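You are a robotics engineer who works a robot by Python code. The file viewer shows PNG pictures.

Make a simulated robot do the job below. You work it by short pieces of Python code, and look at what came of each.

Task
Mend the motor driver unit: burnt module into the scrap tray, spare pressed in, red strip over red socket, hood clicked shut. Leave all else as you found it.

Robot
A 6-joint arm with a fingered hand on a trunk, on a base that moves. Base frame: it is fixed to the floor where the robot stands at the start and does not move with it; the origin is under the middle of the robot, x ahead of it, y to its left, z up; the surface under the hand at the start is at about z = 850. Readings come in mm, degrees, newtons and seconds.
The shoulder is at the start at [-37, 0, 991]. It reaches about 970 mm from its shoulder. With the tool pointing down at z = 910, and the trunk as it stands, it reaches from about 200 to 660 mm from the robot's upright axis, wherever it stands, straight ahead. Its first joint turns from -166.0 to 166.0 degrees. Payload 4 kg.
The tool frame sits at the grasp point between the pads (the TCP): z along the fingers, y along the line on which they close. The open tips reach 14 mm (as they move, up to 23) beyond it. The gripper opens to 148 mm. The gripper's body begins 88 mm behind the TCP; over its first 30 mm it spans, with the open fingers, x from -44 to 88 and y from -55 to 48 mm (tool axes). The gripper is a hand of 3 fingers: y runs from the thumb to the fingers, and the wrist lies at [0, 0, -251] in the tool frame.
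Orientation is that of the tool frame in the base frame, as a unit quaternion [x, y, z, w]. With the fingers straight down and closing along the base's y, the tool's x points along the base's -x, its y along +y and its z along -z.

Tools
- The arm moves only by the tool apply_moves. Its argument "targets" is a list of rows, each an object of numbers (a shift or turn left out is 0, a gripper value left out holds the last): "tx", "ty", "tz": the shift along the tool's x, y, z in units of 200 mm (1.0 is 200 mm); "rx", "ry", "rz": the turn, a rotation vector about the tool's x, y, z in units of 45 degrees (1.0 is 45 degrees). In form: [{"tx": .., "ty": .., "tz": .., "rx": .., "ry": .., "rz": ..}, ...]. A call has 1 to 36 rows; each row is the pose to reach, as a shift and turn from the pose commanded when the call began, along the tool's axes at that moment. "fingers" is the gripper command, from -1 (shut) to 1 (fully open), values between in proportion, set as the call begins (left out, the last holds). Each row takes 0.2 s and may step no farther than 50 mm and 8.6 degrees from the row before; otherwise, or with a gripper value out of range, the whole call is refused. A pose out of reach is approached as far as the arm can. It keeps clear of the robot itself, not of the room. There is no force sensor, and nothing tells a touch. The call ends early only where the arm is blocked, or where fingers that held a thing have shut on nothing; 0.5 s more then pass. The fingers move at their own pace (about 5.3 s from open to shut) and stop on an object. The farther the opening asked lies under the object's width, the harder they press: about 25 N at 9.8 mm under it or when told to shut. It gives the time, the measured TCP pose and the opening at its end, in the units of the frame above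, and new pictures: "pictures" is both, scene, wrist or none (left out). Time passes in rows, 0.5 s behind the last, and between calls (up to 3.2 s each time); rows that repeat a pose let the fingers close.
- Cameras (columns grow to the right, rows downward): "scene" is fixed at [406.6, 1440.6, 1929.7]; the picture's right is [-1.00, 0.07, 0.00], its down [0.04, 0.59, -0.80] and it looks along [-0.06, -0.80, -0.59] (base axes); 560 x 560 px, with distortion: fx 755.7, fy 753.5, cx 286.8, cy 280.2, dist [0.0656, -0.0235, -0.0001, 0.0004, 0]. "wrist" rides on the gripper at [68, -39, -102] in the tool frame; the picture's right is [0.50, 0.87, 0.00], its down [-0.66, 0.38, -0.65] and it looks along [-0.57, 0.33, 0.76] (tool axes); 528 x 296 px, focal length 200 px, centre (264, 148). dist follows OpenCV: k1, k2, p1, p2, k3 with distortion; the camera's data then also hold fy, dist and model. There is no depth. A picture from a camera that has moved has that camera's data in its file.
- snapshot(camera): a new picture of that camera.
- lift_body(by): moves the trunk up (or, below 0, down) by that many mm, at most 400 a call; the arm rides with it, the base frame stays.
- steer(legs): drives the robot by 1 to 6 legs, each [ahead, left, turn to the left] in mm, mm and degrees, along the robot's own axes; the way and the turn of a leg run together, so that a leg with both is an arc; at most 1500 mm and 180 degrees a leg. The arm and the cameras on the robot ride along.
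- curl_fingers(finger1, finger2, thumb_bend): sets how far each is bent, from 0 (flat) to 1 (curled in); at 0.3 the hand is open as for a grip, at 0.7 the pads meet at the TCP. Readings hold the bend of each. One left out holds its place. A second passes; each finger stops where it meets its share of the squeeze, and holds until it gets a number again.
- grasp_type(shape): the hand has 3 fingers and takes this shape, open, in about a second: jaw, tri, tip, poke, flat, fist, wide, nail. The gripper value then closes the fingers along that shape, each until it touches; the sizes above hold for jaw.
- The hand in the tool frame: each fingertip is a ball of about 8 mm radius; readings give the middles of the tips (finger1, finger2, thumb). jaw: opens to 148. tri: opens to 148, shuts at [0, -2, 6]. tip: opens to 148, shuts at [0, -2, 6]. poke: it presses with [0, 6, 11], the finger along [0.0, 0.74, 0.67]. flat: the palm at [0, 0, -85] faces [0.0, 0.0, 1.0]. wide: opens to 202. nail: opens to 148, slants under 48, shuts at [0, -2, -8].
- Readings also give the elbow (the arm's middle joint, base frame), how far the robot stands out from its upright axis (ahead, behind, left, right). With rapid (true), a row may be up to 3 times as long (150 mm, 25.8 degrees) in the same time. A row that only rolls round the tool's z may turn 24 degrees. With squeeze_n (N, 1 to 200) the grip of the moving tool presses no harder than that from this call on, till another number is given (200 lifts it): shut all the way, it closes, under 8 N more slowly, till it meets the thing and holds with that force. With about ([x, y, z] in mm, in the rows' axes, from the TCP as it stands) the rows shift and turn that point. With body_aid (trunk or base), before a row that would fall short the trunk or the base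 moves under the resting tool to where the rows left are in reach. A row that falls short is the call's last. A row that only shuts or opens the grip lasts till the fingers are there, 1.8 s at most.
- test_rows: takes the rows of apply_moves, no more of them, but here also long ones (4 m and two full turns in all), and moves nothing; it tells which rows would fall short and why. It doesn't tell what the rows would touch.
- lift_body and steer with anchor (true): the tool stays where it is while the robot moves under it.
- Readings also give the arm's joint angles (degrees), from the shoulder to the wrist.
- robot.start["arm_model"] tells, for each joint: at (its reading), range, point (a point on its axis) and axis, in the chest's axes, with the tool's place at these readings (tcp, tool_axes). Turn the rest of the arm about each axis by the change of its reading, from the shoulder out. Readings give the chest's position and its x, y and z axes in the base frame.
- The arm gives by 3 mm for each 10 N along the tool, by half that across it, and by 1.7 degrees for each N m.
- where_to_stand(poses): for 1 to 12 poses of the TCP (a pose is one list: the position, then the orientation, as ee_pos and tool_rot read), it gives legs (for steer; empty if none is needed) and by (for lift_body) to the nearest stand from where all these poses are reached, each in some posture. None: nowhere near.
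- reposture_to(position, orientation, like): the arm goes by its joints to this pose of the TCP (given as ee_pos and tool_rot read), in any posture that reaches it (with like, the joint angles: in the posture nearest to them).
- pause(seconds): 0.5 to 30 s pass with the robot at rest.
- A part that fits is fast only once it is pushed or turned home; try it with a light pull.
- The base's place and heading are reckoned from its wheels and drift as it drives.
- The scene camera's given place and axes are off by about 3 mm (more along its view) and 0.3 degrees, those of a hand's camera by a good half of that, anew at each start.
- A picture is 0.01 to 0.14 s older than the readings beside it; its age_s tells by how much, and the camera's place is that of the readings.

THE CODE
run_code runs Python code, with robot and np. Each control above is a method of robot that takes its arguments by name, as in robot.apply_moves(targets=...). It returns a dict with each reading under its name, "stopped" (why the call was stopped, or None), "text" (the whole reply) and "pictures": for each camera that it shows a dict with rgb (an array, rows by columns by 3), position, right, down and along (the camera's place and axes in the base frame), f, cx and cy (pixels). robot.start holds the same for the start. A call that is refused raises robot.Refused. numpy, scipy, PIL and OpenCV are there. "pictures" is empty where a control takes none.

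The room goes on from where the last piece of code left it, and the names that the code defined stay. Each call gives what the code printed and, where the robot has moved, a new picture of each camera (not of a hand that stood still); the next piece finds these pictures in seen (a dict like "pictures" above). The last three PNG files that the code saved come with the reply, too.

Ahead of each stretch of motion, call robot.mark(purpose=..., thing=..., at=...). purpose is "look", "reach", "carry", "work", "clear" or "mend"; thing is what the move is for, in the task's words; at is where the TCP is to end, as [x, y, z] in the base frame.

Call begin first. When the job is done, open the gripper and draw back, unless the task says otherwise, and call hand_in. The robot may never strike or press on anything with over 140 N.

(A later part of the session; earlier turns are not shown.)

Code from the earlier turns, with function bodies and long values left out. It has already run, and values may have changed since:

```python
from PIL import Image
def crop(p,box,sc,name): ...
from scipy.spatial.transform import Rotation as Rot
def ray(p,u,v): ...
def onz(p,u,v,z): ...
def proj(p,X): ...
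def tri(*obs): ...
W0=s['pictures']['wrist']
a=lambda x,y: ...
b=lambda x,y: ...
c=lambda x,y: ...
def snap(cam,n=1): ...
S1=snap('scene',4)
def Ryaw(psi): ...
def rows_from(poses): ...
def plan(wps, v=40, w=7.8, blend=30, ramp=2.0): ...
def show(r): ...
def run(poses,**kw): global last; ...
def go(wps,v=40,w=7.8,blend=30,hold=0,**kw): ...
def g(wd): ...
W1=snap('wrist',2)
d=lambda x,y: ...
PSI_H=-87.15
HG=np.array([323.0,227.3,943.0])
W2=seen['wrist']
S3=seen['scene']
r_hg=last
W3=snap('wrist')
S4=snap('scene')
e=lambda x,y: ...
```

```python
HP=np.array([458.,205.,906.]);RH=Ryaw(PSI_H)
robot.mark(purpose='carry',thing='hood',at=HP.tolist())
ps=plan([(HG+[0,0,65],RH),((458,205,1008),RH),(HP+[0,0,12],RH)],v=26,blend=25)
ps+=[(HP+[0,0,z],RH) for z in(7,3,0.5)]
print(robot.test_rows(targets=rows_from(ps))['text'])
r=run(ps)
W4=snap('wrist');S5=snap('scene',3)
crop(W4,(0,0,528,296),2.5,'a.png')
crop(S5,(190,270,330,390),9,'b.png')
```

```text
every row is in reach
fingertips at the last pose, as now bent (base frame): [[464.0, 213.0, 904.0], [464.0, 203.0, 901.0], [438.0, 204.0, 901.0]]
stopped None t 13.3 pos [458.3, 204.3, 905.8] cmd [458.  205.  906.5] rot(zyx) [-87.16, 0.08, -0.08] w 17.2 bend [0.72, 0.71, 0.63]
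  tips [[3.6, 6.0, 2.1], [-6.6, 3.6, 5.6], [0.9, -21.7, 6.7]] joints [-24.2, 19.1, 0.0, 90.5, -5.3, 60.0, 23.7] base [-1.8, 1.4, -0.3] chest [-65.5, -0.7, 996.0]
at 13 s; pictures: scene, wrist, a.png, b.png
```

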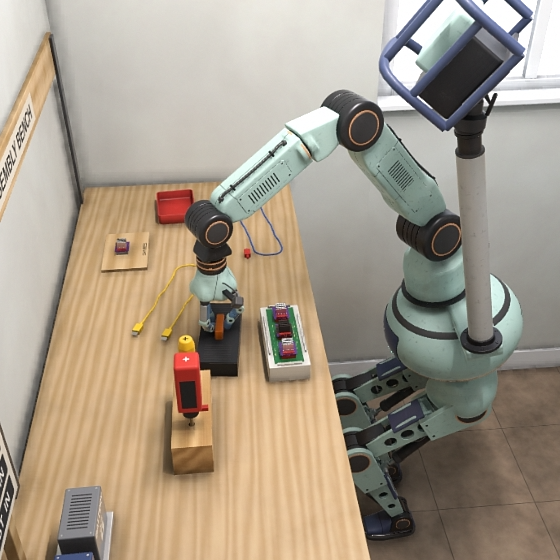

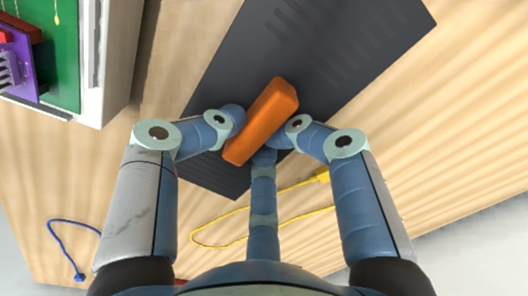

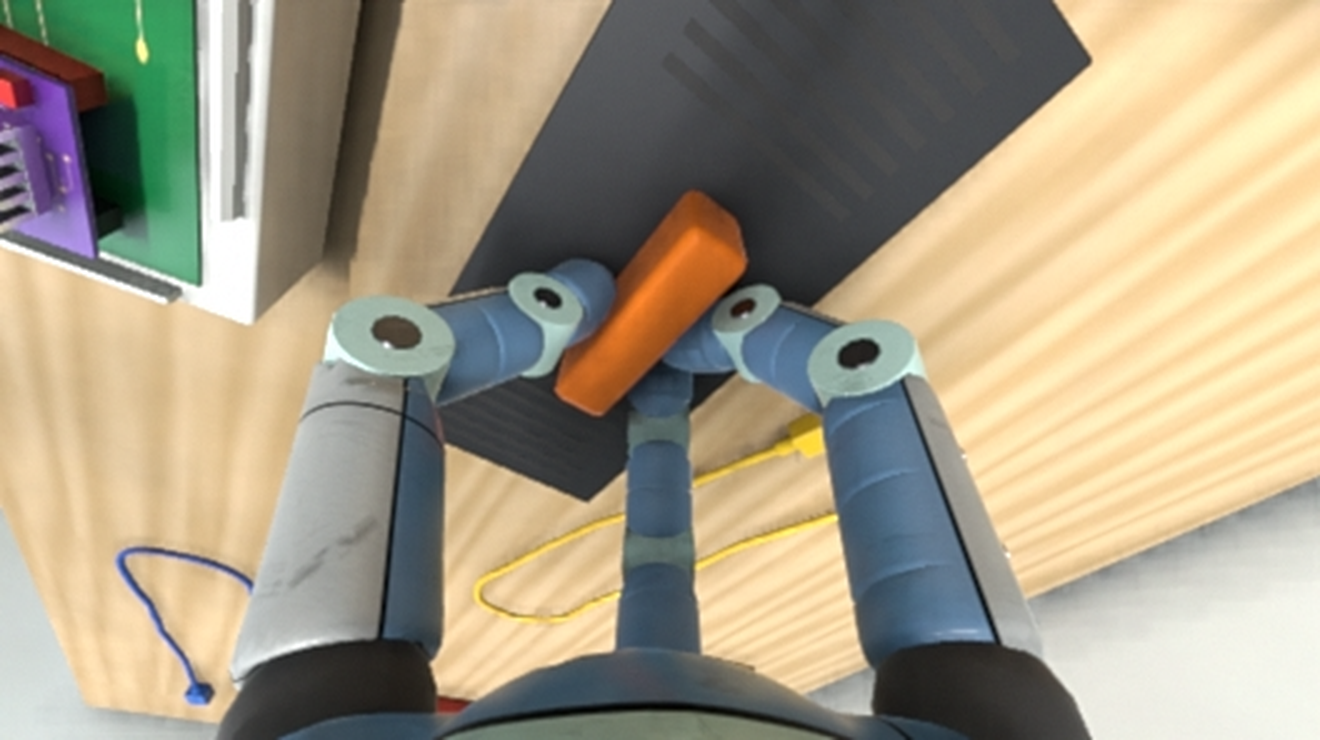

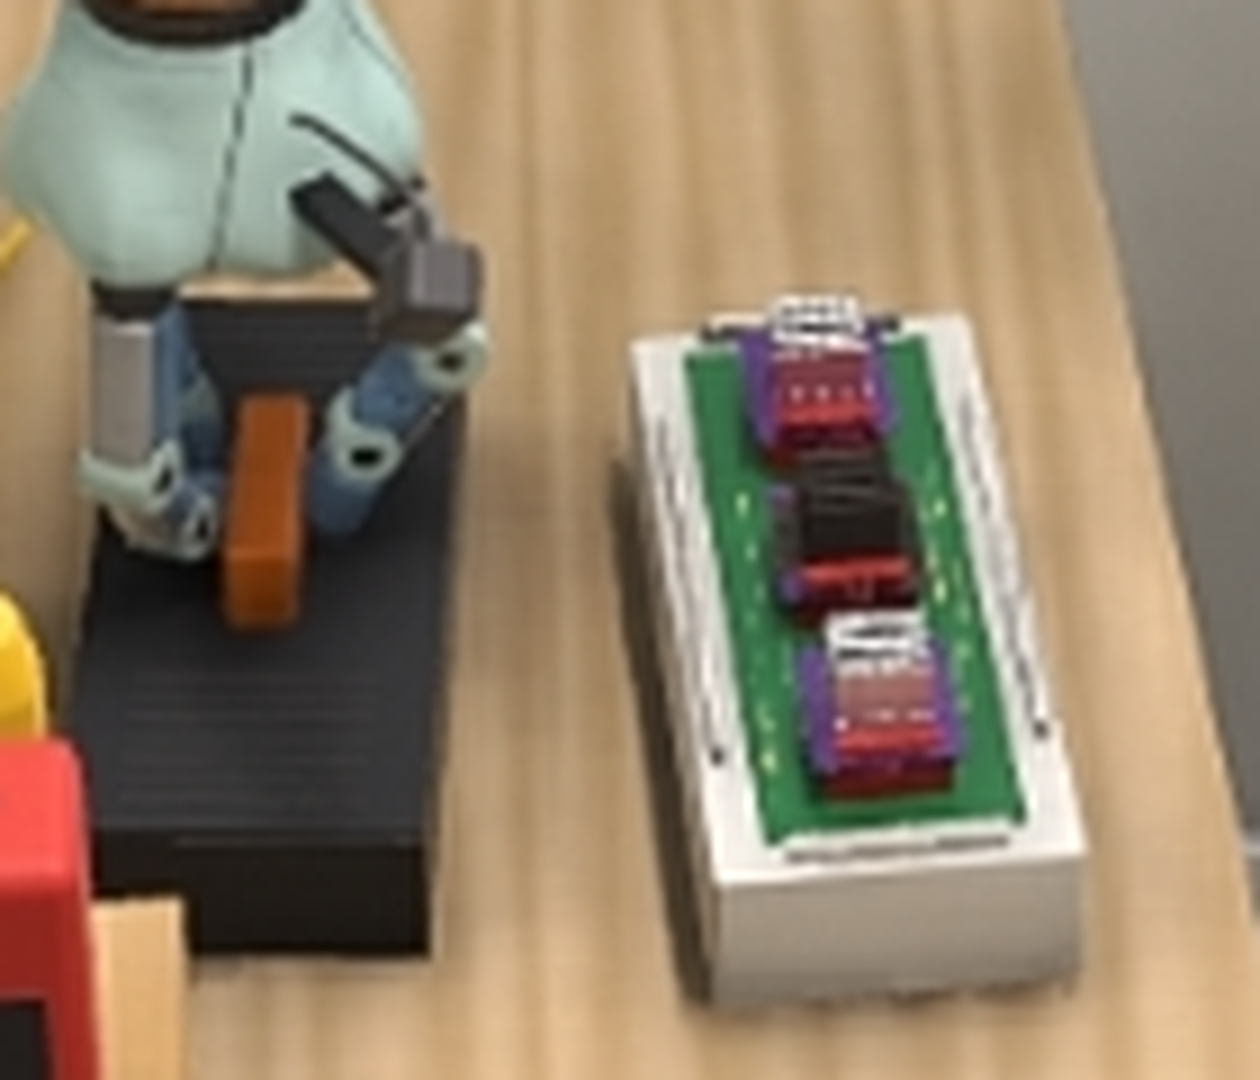

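```python
f4=lambda x,y:(W4,x/2.5,y/2.5)
f5=lambda x,y:(S5,190+x/9,270+y/9)
for z in(886,888,890):
    E=np.array([onz(*f4(*q),z) for q in[(1091,63),(588,502),(611,0),(452,290),(445,443),(1055,0)]])
    u=(E[0]-E[1]);L=np.linalg.norm(u);u/=L
    print(z,E[:2].round(1).tolist(),L,np.degrees(np.arctan2(-u[0],u[1])),np.cross(E[2]-E[1],u)[2],np.cross(E[3]-E[1],u)[2])
print(onz(*f5(430,955),850),onz(*f5(428,838),888),onz(*f5(190,955),850),onz(*f5(190,300),888))
print('base',[onz(*f5(*q),888) for q in[(718,885),(1086,852),(968,314),(630,342)]],onz(*f4(252,324),888),onz(*f4(325,262),850))
```

```text
886 [[503.8, 302.6, 886.0], [487.4, 106.6, 886.0]] 196.71117070244017 -4.772578481719899 -85.48495560419113 -84.29543768286466
888 [[502.3, 302.1, 888.0], [486.2, 109.3, 888.0]] 193.45974639330896 -4.7725784817199015 -84.07198113139455 -82.9021246633132
890 [[500.9, 301.5, 890.0], [485.1, 112.0, 890.0]] 190.2083220841777 -4.772578481719905 -82.65900665859802 -81.50881164376172
[425.  307.6 850. ] [424.1 309.8 888. ] [479.4 303.6 850. ] [478.9 110.1 888. ]
base [array([360.1, 329.8, 888. ]), array([277.5, 325. , 888. ]), array([287.5, 129.6, 888. ]), array([371.1, 134.7, 888. ])] [363.5 135.3 888. ] [365.2 135.6 850. ]
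at 13 s; pictures: none, as the robot has not moved
```

```python
robot.mark(purpose='clear',thing='hood',at=[458,205,965])
r=run([(HP+[0,0,1],RH)]*2,fingers=g(46))
robot.mark(purpose='reach',thing='burnt module',at=[320,228,930])
r=go([((458,205,975),RH),((320,228,975),RH)],v=32,blend=30)
W5=snap('wrist',3);S6=snap('scene',2)
crop(W5,(150,0,390,200),5.5,'a.png')
```

```text
stopped None t 14.8 pos [457.9, 204.4, 906.2] cmd [458. 205. 907.] rot(zyx) [-87.16, 0.16, 0.0] w 47.7 bend [0.58, 0.58, 0.57]
  tips [[25.7, 15.5, 4.9], [-27.0, 14.5, 4.6], [0.2, -31.9, 6.8]] joints [-24.3, 19.0, 0.0, 90.6, -5.3, 60.0, 23.7] base [-1.8, 1.4, -0.3] chest [-65.6, -0.7, 996.0]
stopped None t 16.8 pos [321.3, 229.1, 973.8] cmd [320. 228. 975.] rot(zyx) [-87.16, 0.08, 0.08] w 48.1 bend [0.58, 0.58, 0.57]
  tips [[25.8, 15.3, 5.9], [-27.0, 14.5, 4.6], [0.0, -31.2, 6.2]] joints [-37.0, 0.2, 0.0, 108.2, -7.8, 62.5, 37.2] base [-1.8, 1.4, -0.3] chest [-65.5, -0.7, 996.0]
at 17 s; pictures: scene, wrist, a.png
```

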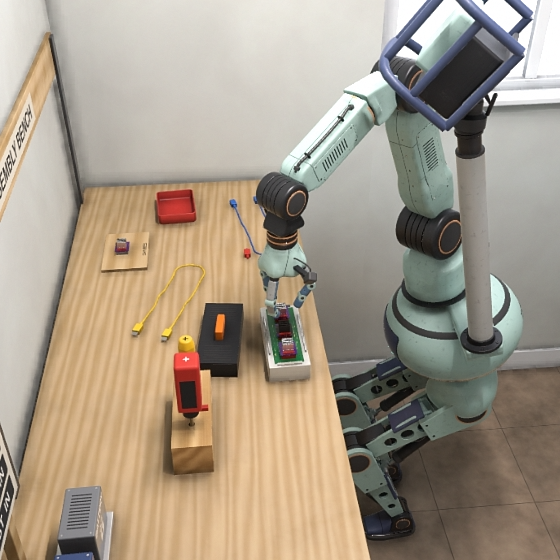

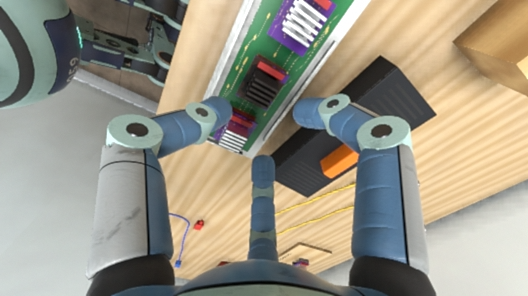

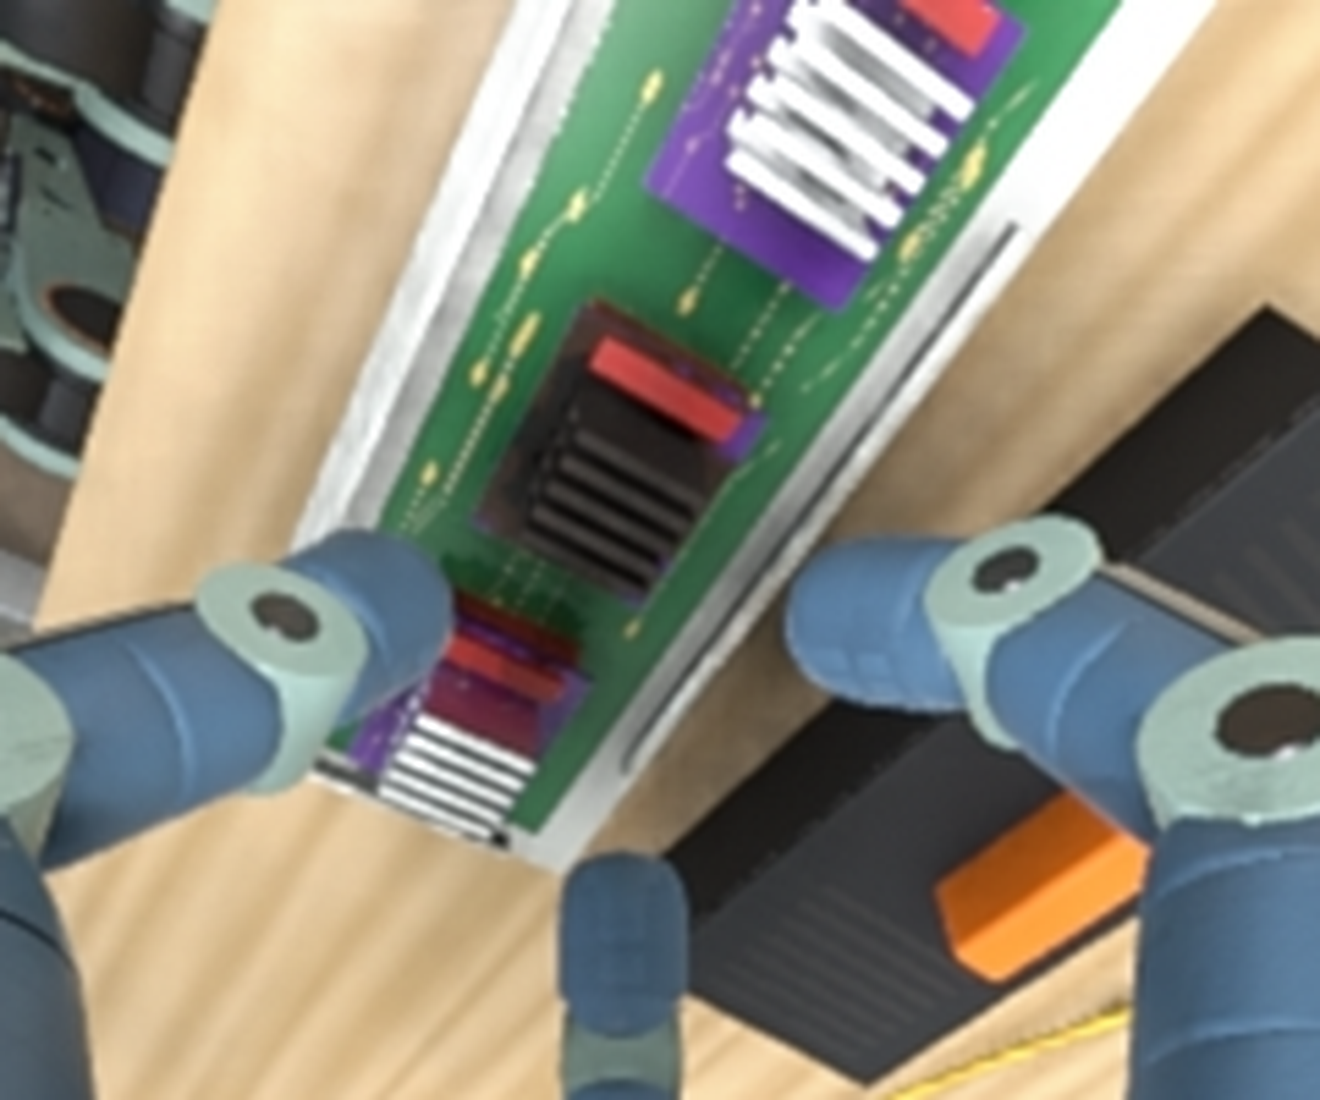

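```python
def gam(p,gm=0.6): return (255*(p['rgb']/255.)**gm).astype(np.uint8)
crop(gam(W5),(225,45,305,120),14,'a.png')
crop(W5,(200,100,270,165),15,'b.png')
crop(W4,(0,0,110,135),9,'c.png')
```

```text
at 17 s; pictures: a.png, b.png, c.png
```

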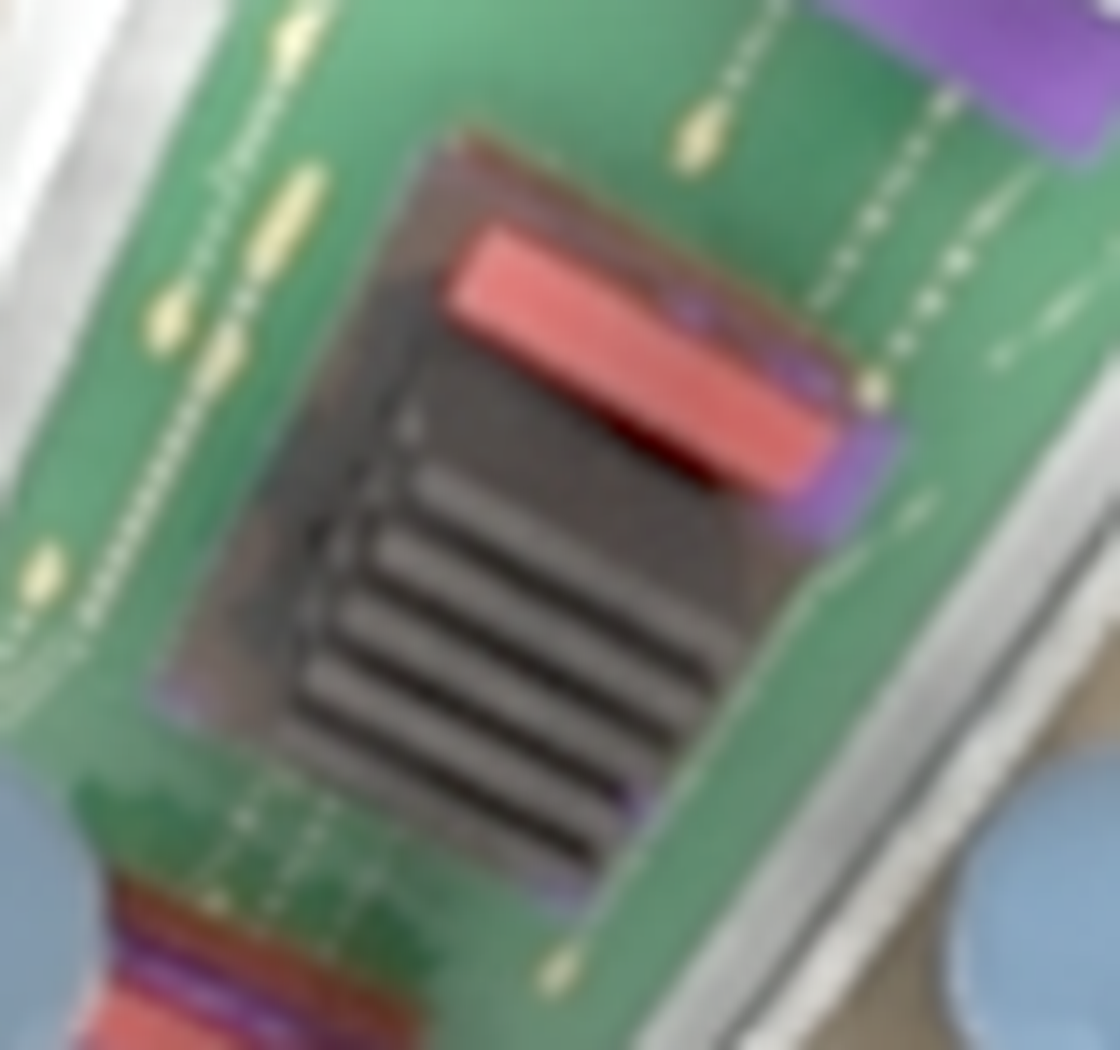

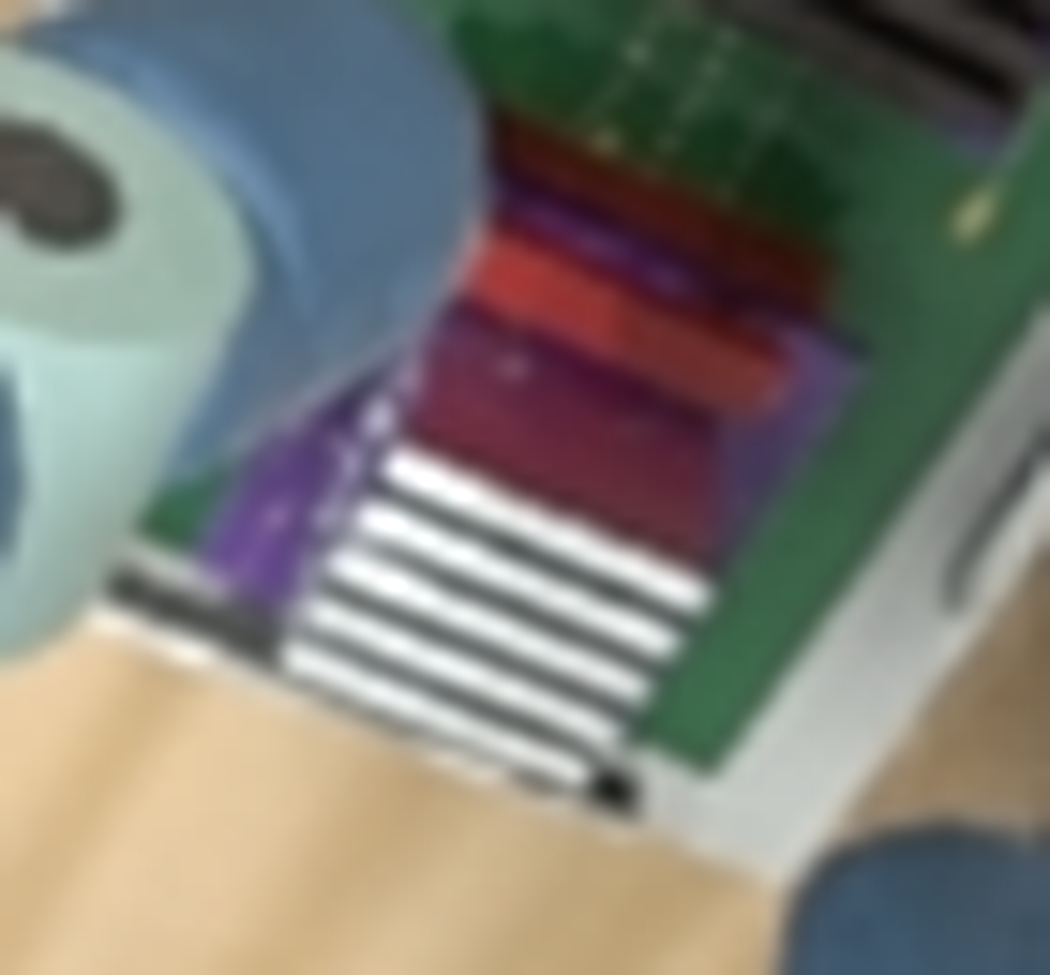

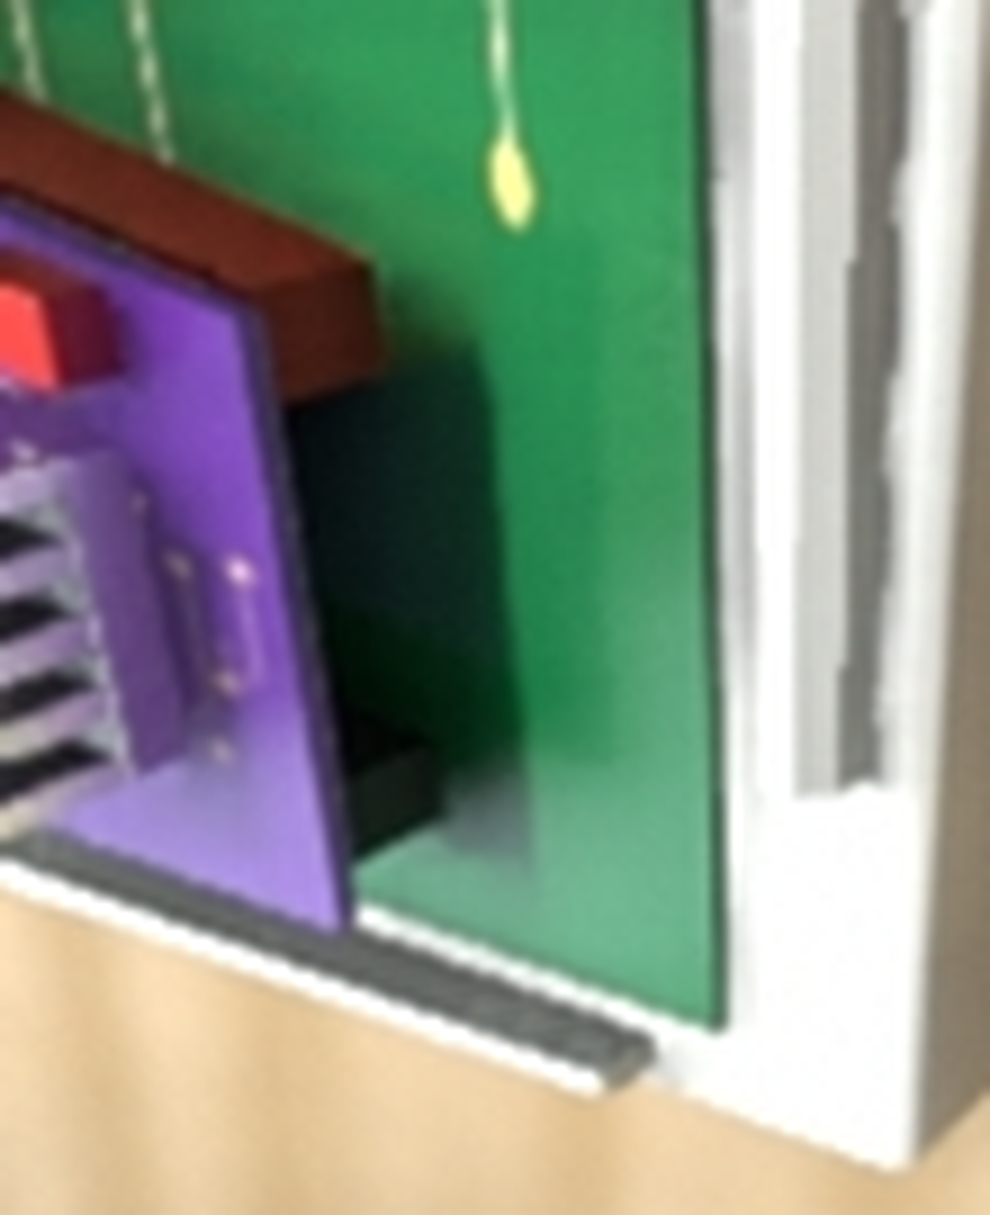

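```python
A=lambda x,y:(W5,225+x/14,45+y/14)
B=lambda x,y:(W5,200+x/15,100+y/15)
C=lambda x,y:(W4,x/9,y/9)
D=lambda x,y:(W5,150+x/5.5,y/5.5)
print('via',tri(B(972,218),C(512,190)))
print('green corner',tri(B(712,778),C(715,1032)))
print('base corner',tri(B(778,892),C(912,1172)))
print('pcb3 corner ++',tri(B(870,358),C(243,308)))
print('socket bottom ++',tri(B(835,250),C(370,262)))
print('strip top +-',tri(B(757,420),C(55,392)))
print('lip end',tri(B(632,818),C(600,1097)))
for z in(897,899,901):
    Q=np.array([onz(*A(*q),z) for q in[(432,145),(910,428),(570,920),(148,705)]]);print('pcb',z,Q.round(1).tolist(),Q.mean(0),[round(np.linalg.norm(Q[i]-Q[i-1]),1) for i in range(4)])
for z in(916,919,922):
    Q=np.array([onz(*A(*q),z) for q in[(425,452),(745,632),(575,890),(272,740)]]);print('hs',z,Q.round(1).tolist(),Q.mean(0),[round(np.linalg.norm(Q[i]-Q[i-1]),1) for i in range(4)])
    Q=np.array([onz(*B(*q),z) for q in[(392,445),(715,583),(572,795),(280,668)]]);print('hs3',z,Q.mean(0),[round(np.linalg.norm(Q[i]-Q[i-1]),1) for i in range(4)])
print('hs1',tri(D(868,262),f5(828,612)),tri(D(724,165),f5(918,608)))
```

```text
via (array([340.9, 200.4, 891.9]), [0.8, 0.8])
green corner (array([351.9, 143.9, 891.5]), [0.9, 0.9])
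base corner (array([364.1, 133.8, 888.8]), [1.3, 1.3])
pcb3 corner ++ (array([337. , 193.6, 903.7]), [1.1, 1.1])
socket bottom ++ (array([334.2, 192.4, 891.9]), [0.4, 0.4])
strip top +- (array([331.9, 187.1, 907.8]), [0.8, 0.8])
lip end (array([347.4, 138.6, 895.5]), [0.0, 0.0])
pcb 897 [[301.6, 246.5, 897.0], [336.4, 248.4, 897.0], [337.7, 206.3, 897.0], [304.1, 204.7, 897.0]] [320.  226.5 897. ] [np.float64(41.8), np.float64(34.9), np.float64(42.1), np.float64(33.7)]
pcb 899 [[301.3, 247.0, 899.0], [335.8, 248.9, 899.0], [337.1, 207.3, 899.0], [303.8, 205.7, 899.0]] [319.5 227.2 899. ] [np.float64(41.3), np.float64(34.5), np.float64(41.6), np.float64(33.3)]
pcb 901 [[301.1, 247.5, 901.0], [335.1, 249.4, 901.0], [336.4, 208.3, 901.0], [303.5, 206.7, 901.0]] [319. 228. 901.] [np.float64(40.8), np.float64(34.1), np.float64(41.2), np.float64(33.0)]
hs 916 [[307.6, 236.8, 916.0], [329.6, 237.9, 916.0], [330.6, 217.6, 916.0], [309.0, 216.2, 916.0]] [319.2 227.1 916. ] [np.float64(20.7), np.float64(22.0), np.float64(20.3), np.float64(21.6)]
hs3 916 [322.9 166.6 916. ] [np.float64(21.5), np.float64(23.5), np.float64(22.5), np.float64(22.7)]
hs 919 [[307.0, 237.9, 919.0], [328.6, 238.9, 919.0], [329.6, 219.0, 919.0], [308.4, 217.6, 919.0]] [318.4 228.4 919. ] [np.float64(20.3), np.float64(21.6), np.float64(20.0), np.float64(21.2)]
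hs3 919 [322. 169. 919.] [np.float64(21.1), np.float64(23.1), np.float64(22.1), np.float64(22.3)]
hs 922 [[306.5, 239.0, 922.0], [327.7, 239.9, 922.0], [328.6, 220.4, 922.0], [307.8, 219.1, 922.0]] [317.7 229.6 922. ] [np.float64(19.9), np.float64(21.2), np.float64(19.6), np.float64(20.8)]
hs3 922 [321.2 171.3 922. ] [np.float64(20.7), np.float64(22.6), np.float64(21.6), np.float64(21.8)]
hs1 (array([329.9, 276.3, 918.9]), [2.2, 2.2]) (array([308.4, 274.9, 917.7]), [3.1, 3.1])
at 17 s; pictures: none, as the robot has not moved
```

```python
from PIL import ImageDraw
def overlay(p,box,sc,name,pts=(),circ=(),lines=(),gm=None):
    im=Image.fromarray(p['rgb'] if gm is None else gam(p,gm)).crop(box); im=im.resize((int(im.width*sc),int(im.height*sc)),Image.LANCZOS)
    dr=ImageDraw.Draw(im); T=lambda X:(proj(p,X)-box[:2])*sc
    for X in pts:
        u,v=T(X)[0]; dr.ellipse([u-3,v-3,u+3,v+3],fill='yellow')
    for X,rad in circ:
        n=np.array(X)-p['position'];n/=np.linalg.norm(n);e1=np.cross(n,[1,0,0.01]);e1/=np.linalg.norm(e1);e2=np.cross(n,e1)
        t=np.linspace(0,2*np.pi,50);dr.line([tuple(q) for q in T(X+rad*(np.outer(np.cos(t),e1)+np.outer(np.sin(t),e2)))],fill='yellow')
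    for Lq,col in lines: dr.line([tuple(q) for q in T(np.array(Lq))],fill=col)
    im.save(name)
def tipsw(r): return Rot.from_quat(r['tool_rot']).apply(r['fingertips'])+r['ee_pos']
r5=robot.snapshot(camera='wrist');print(r5['text'])
overlay(W5,(170,70,360,200),6,'a.png',pts=tipsw(last),circ=[(t,8) for t in tipsw(last)])
overlay(W2,(170,70,360,200),6,'b.png',pts=tipsw(r_hg),circ=[(t,8) for t in tipsw(r_hg)],gm=0.7)
crop(S6,(250,260,320,340),14,'c.png')
```

```text
taken
at 17 s; pictures: a.png, b.png, c.png
```

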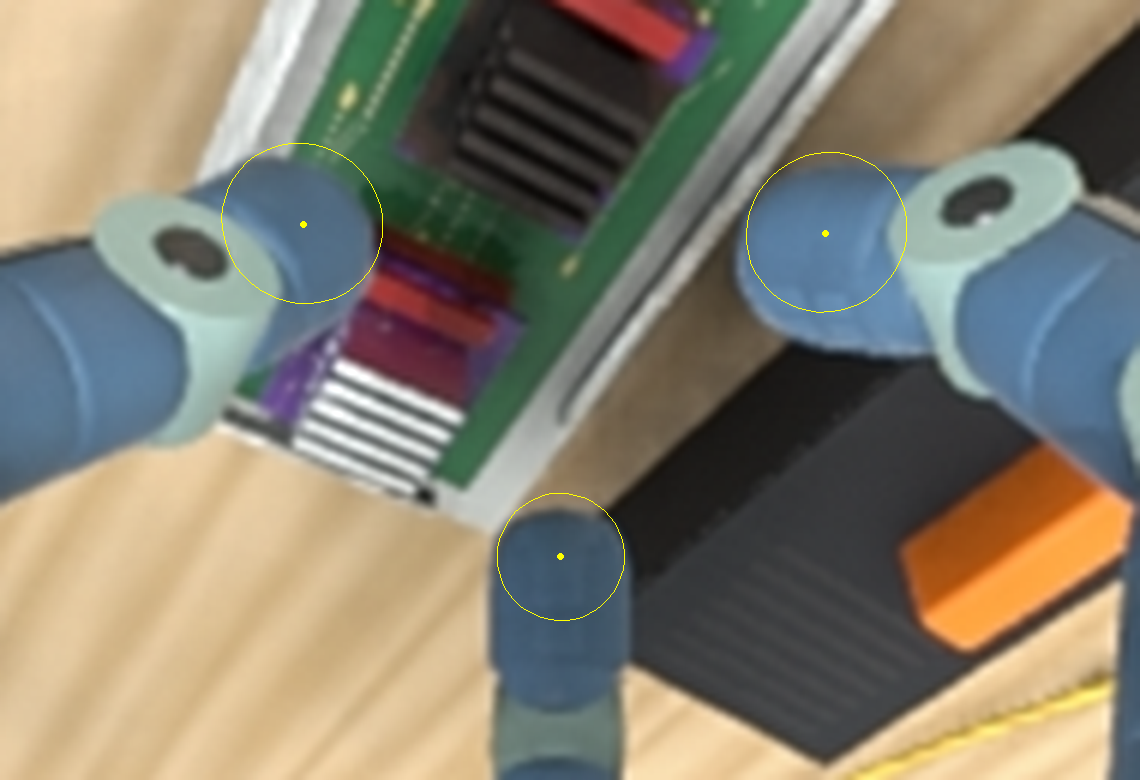

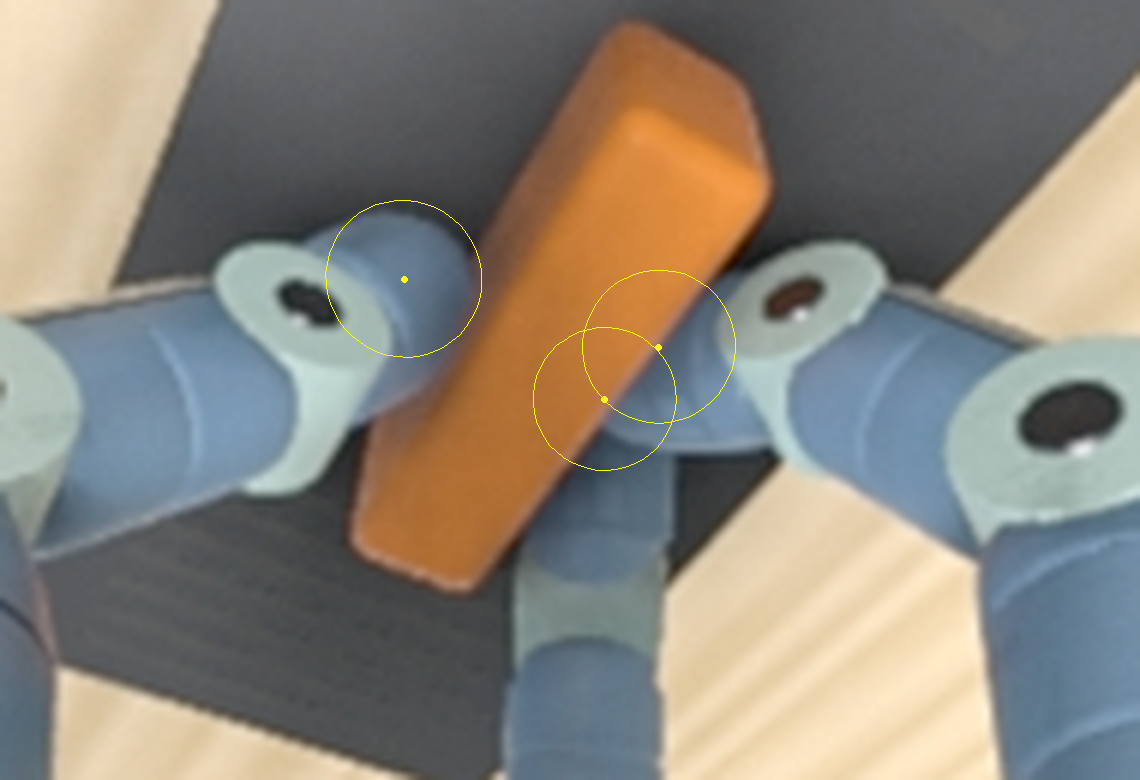

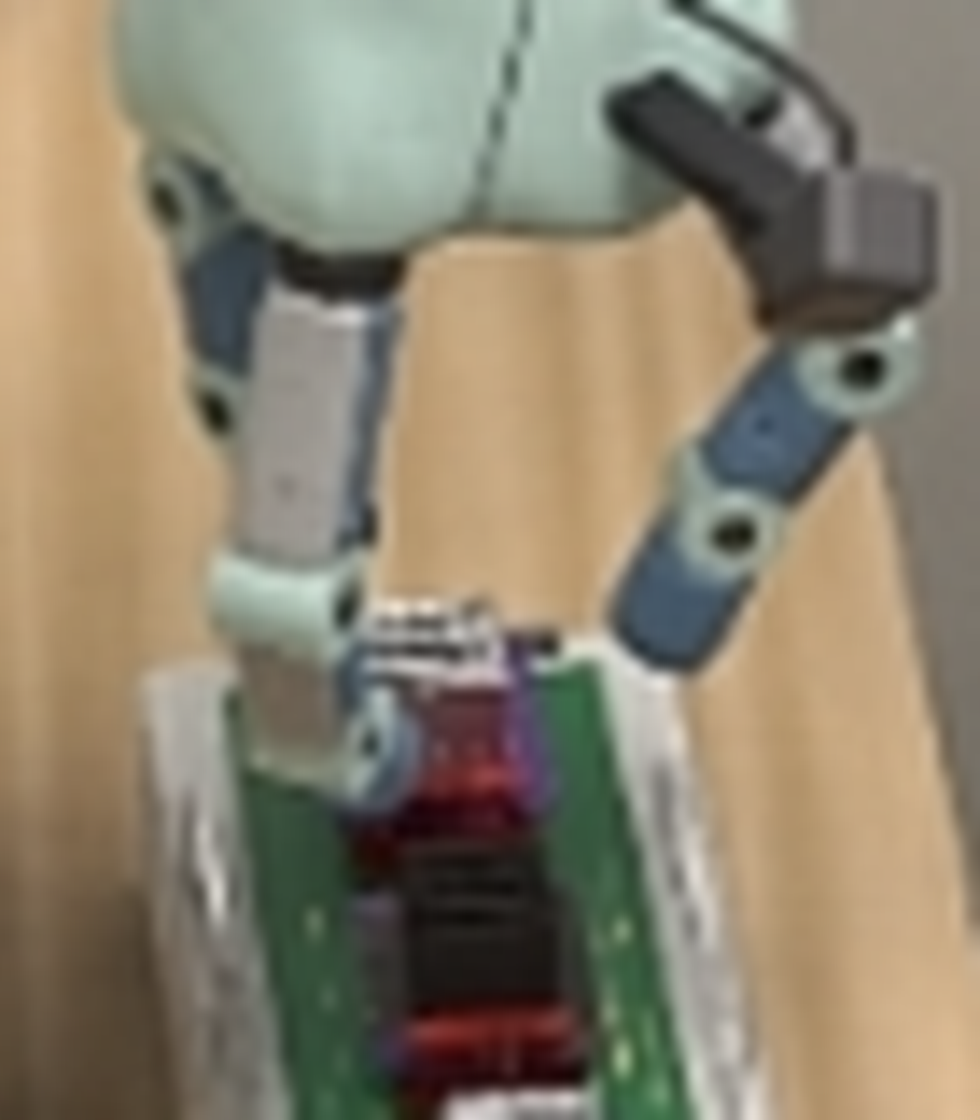

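```python
PSI=2.85;RM=Ryaw(PSI)
MC=np.array([318.5,228.5,0])
MG=MC+RM.apply([0,-3.5,0])+[0,0,917]
robot.mark(purpose='reach',thing='burnt module',at=MG.tolist())
r=go([(MG+[0,0,26],RM)],w=8.4,fingers=g(38))
r6=last;W6=snap('wrist',3)
crop(gam(W6,.7),(150,0,390,200),5.5,'a.png')
```

```text
stopped None t 19.7 pos [320.6, 226.7, 942.6] cmd [318.7 225.  943. ] rot(zyx) [2.86, -0.34, -0.01] w 38.8 bend [0.59, 0.6, 0.59]
  tips [[23.5, 14.2, 5.7], [-22.6, 13.5, 6.7], [-0.2, -27.0, 6.4]] joints [-36.1, 1.8, 0.0, 111.7, -8.1, 57.2, -52.9] base [-1.8, 1.4, -0.3] chest [-65.4, -0.7, 996.0]
at 20 s; pictures: scene, wrist, a.png
```

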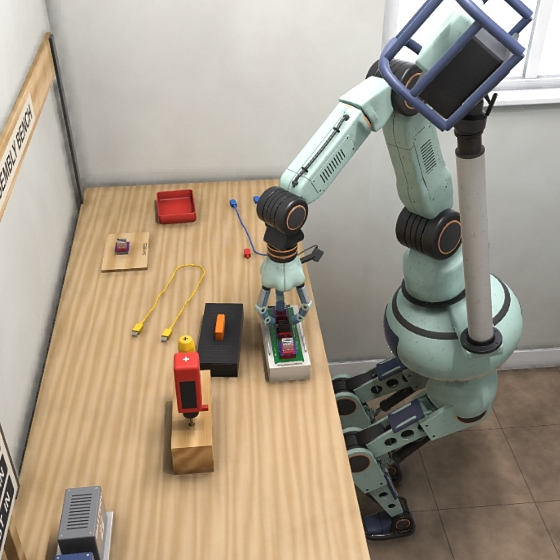

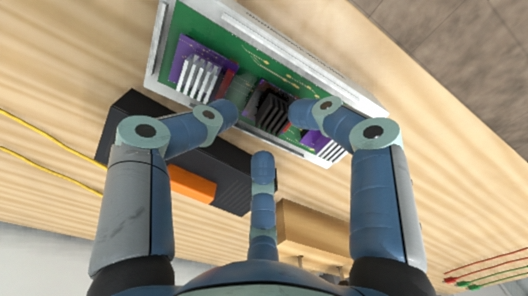

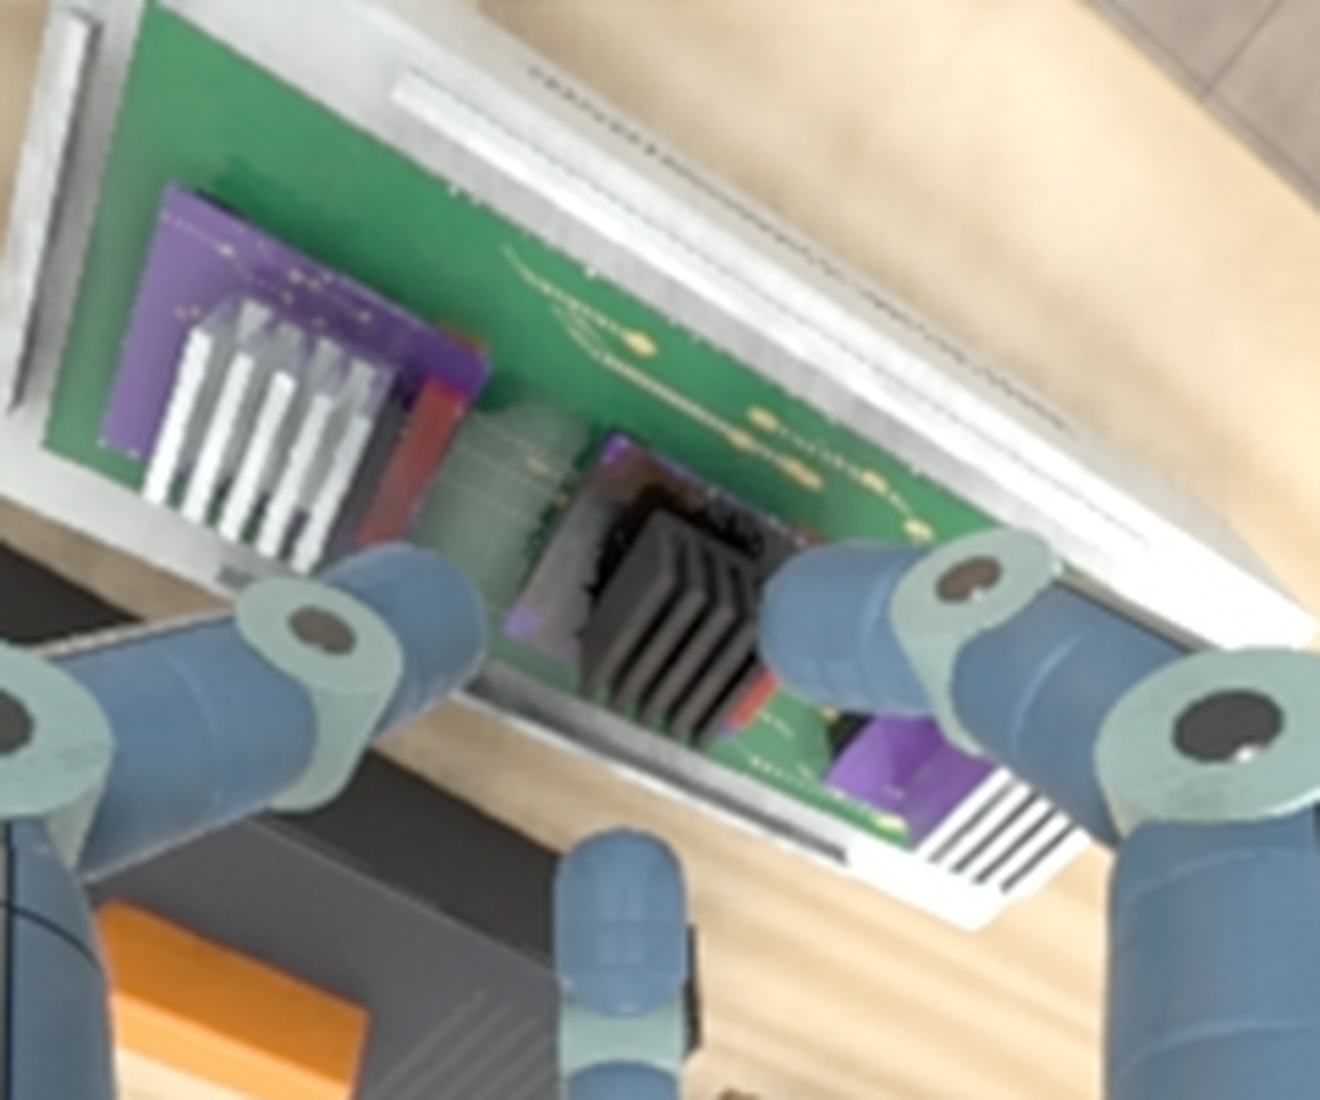

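```python
crop(gam(W6,.8),(135,0,255,115),10,'a.png')
crop(gam(W6,.6),(230,50,350,175),10,'b.png')
crop(gam(W5,.9),(255,0,355,70),12,'c.png')
```

```text
at 20 s; pictures: a.png, b.png, c.png
```

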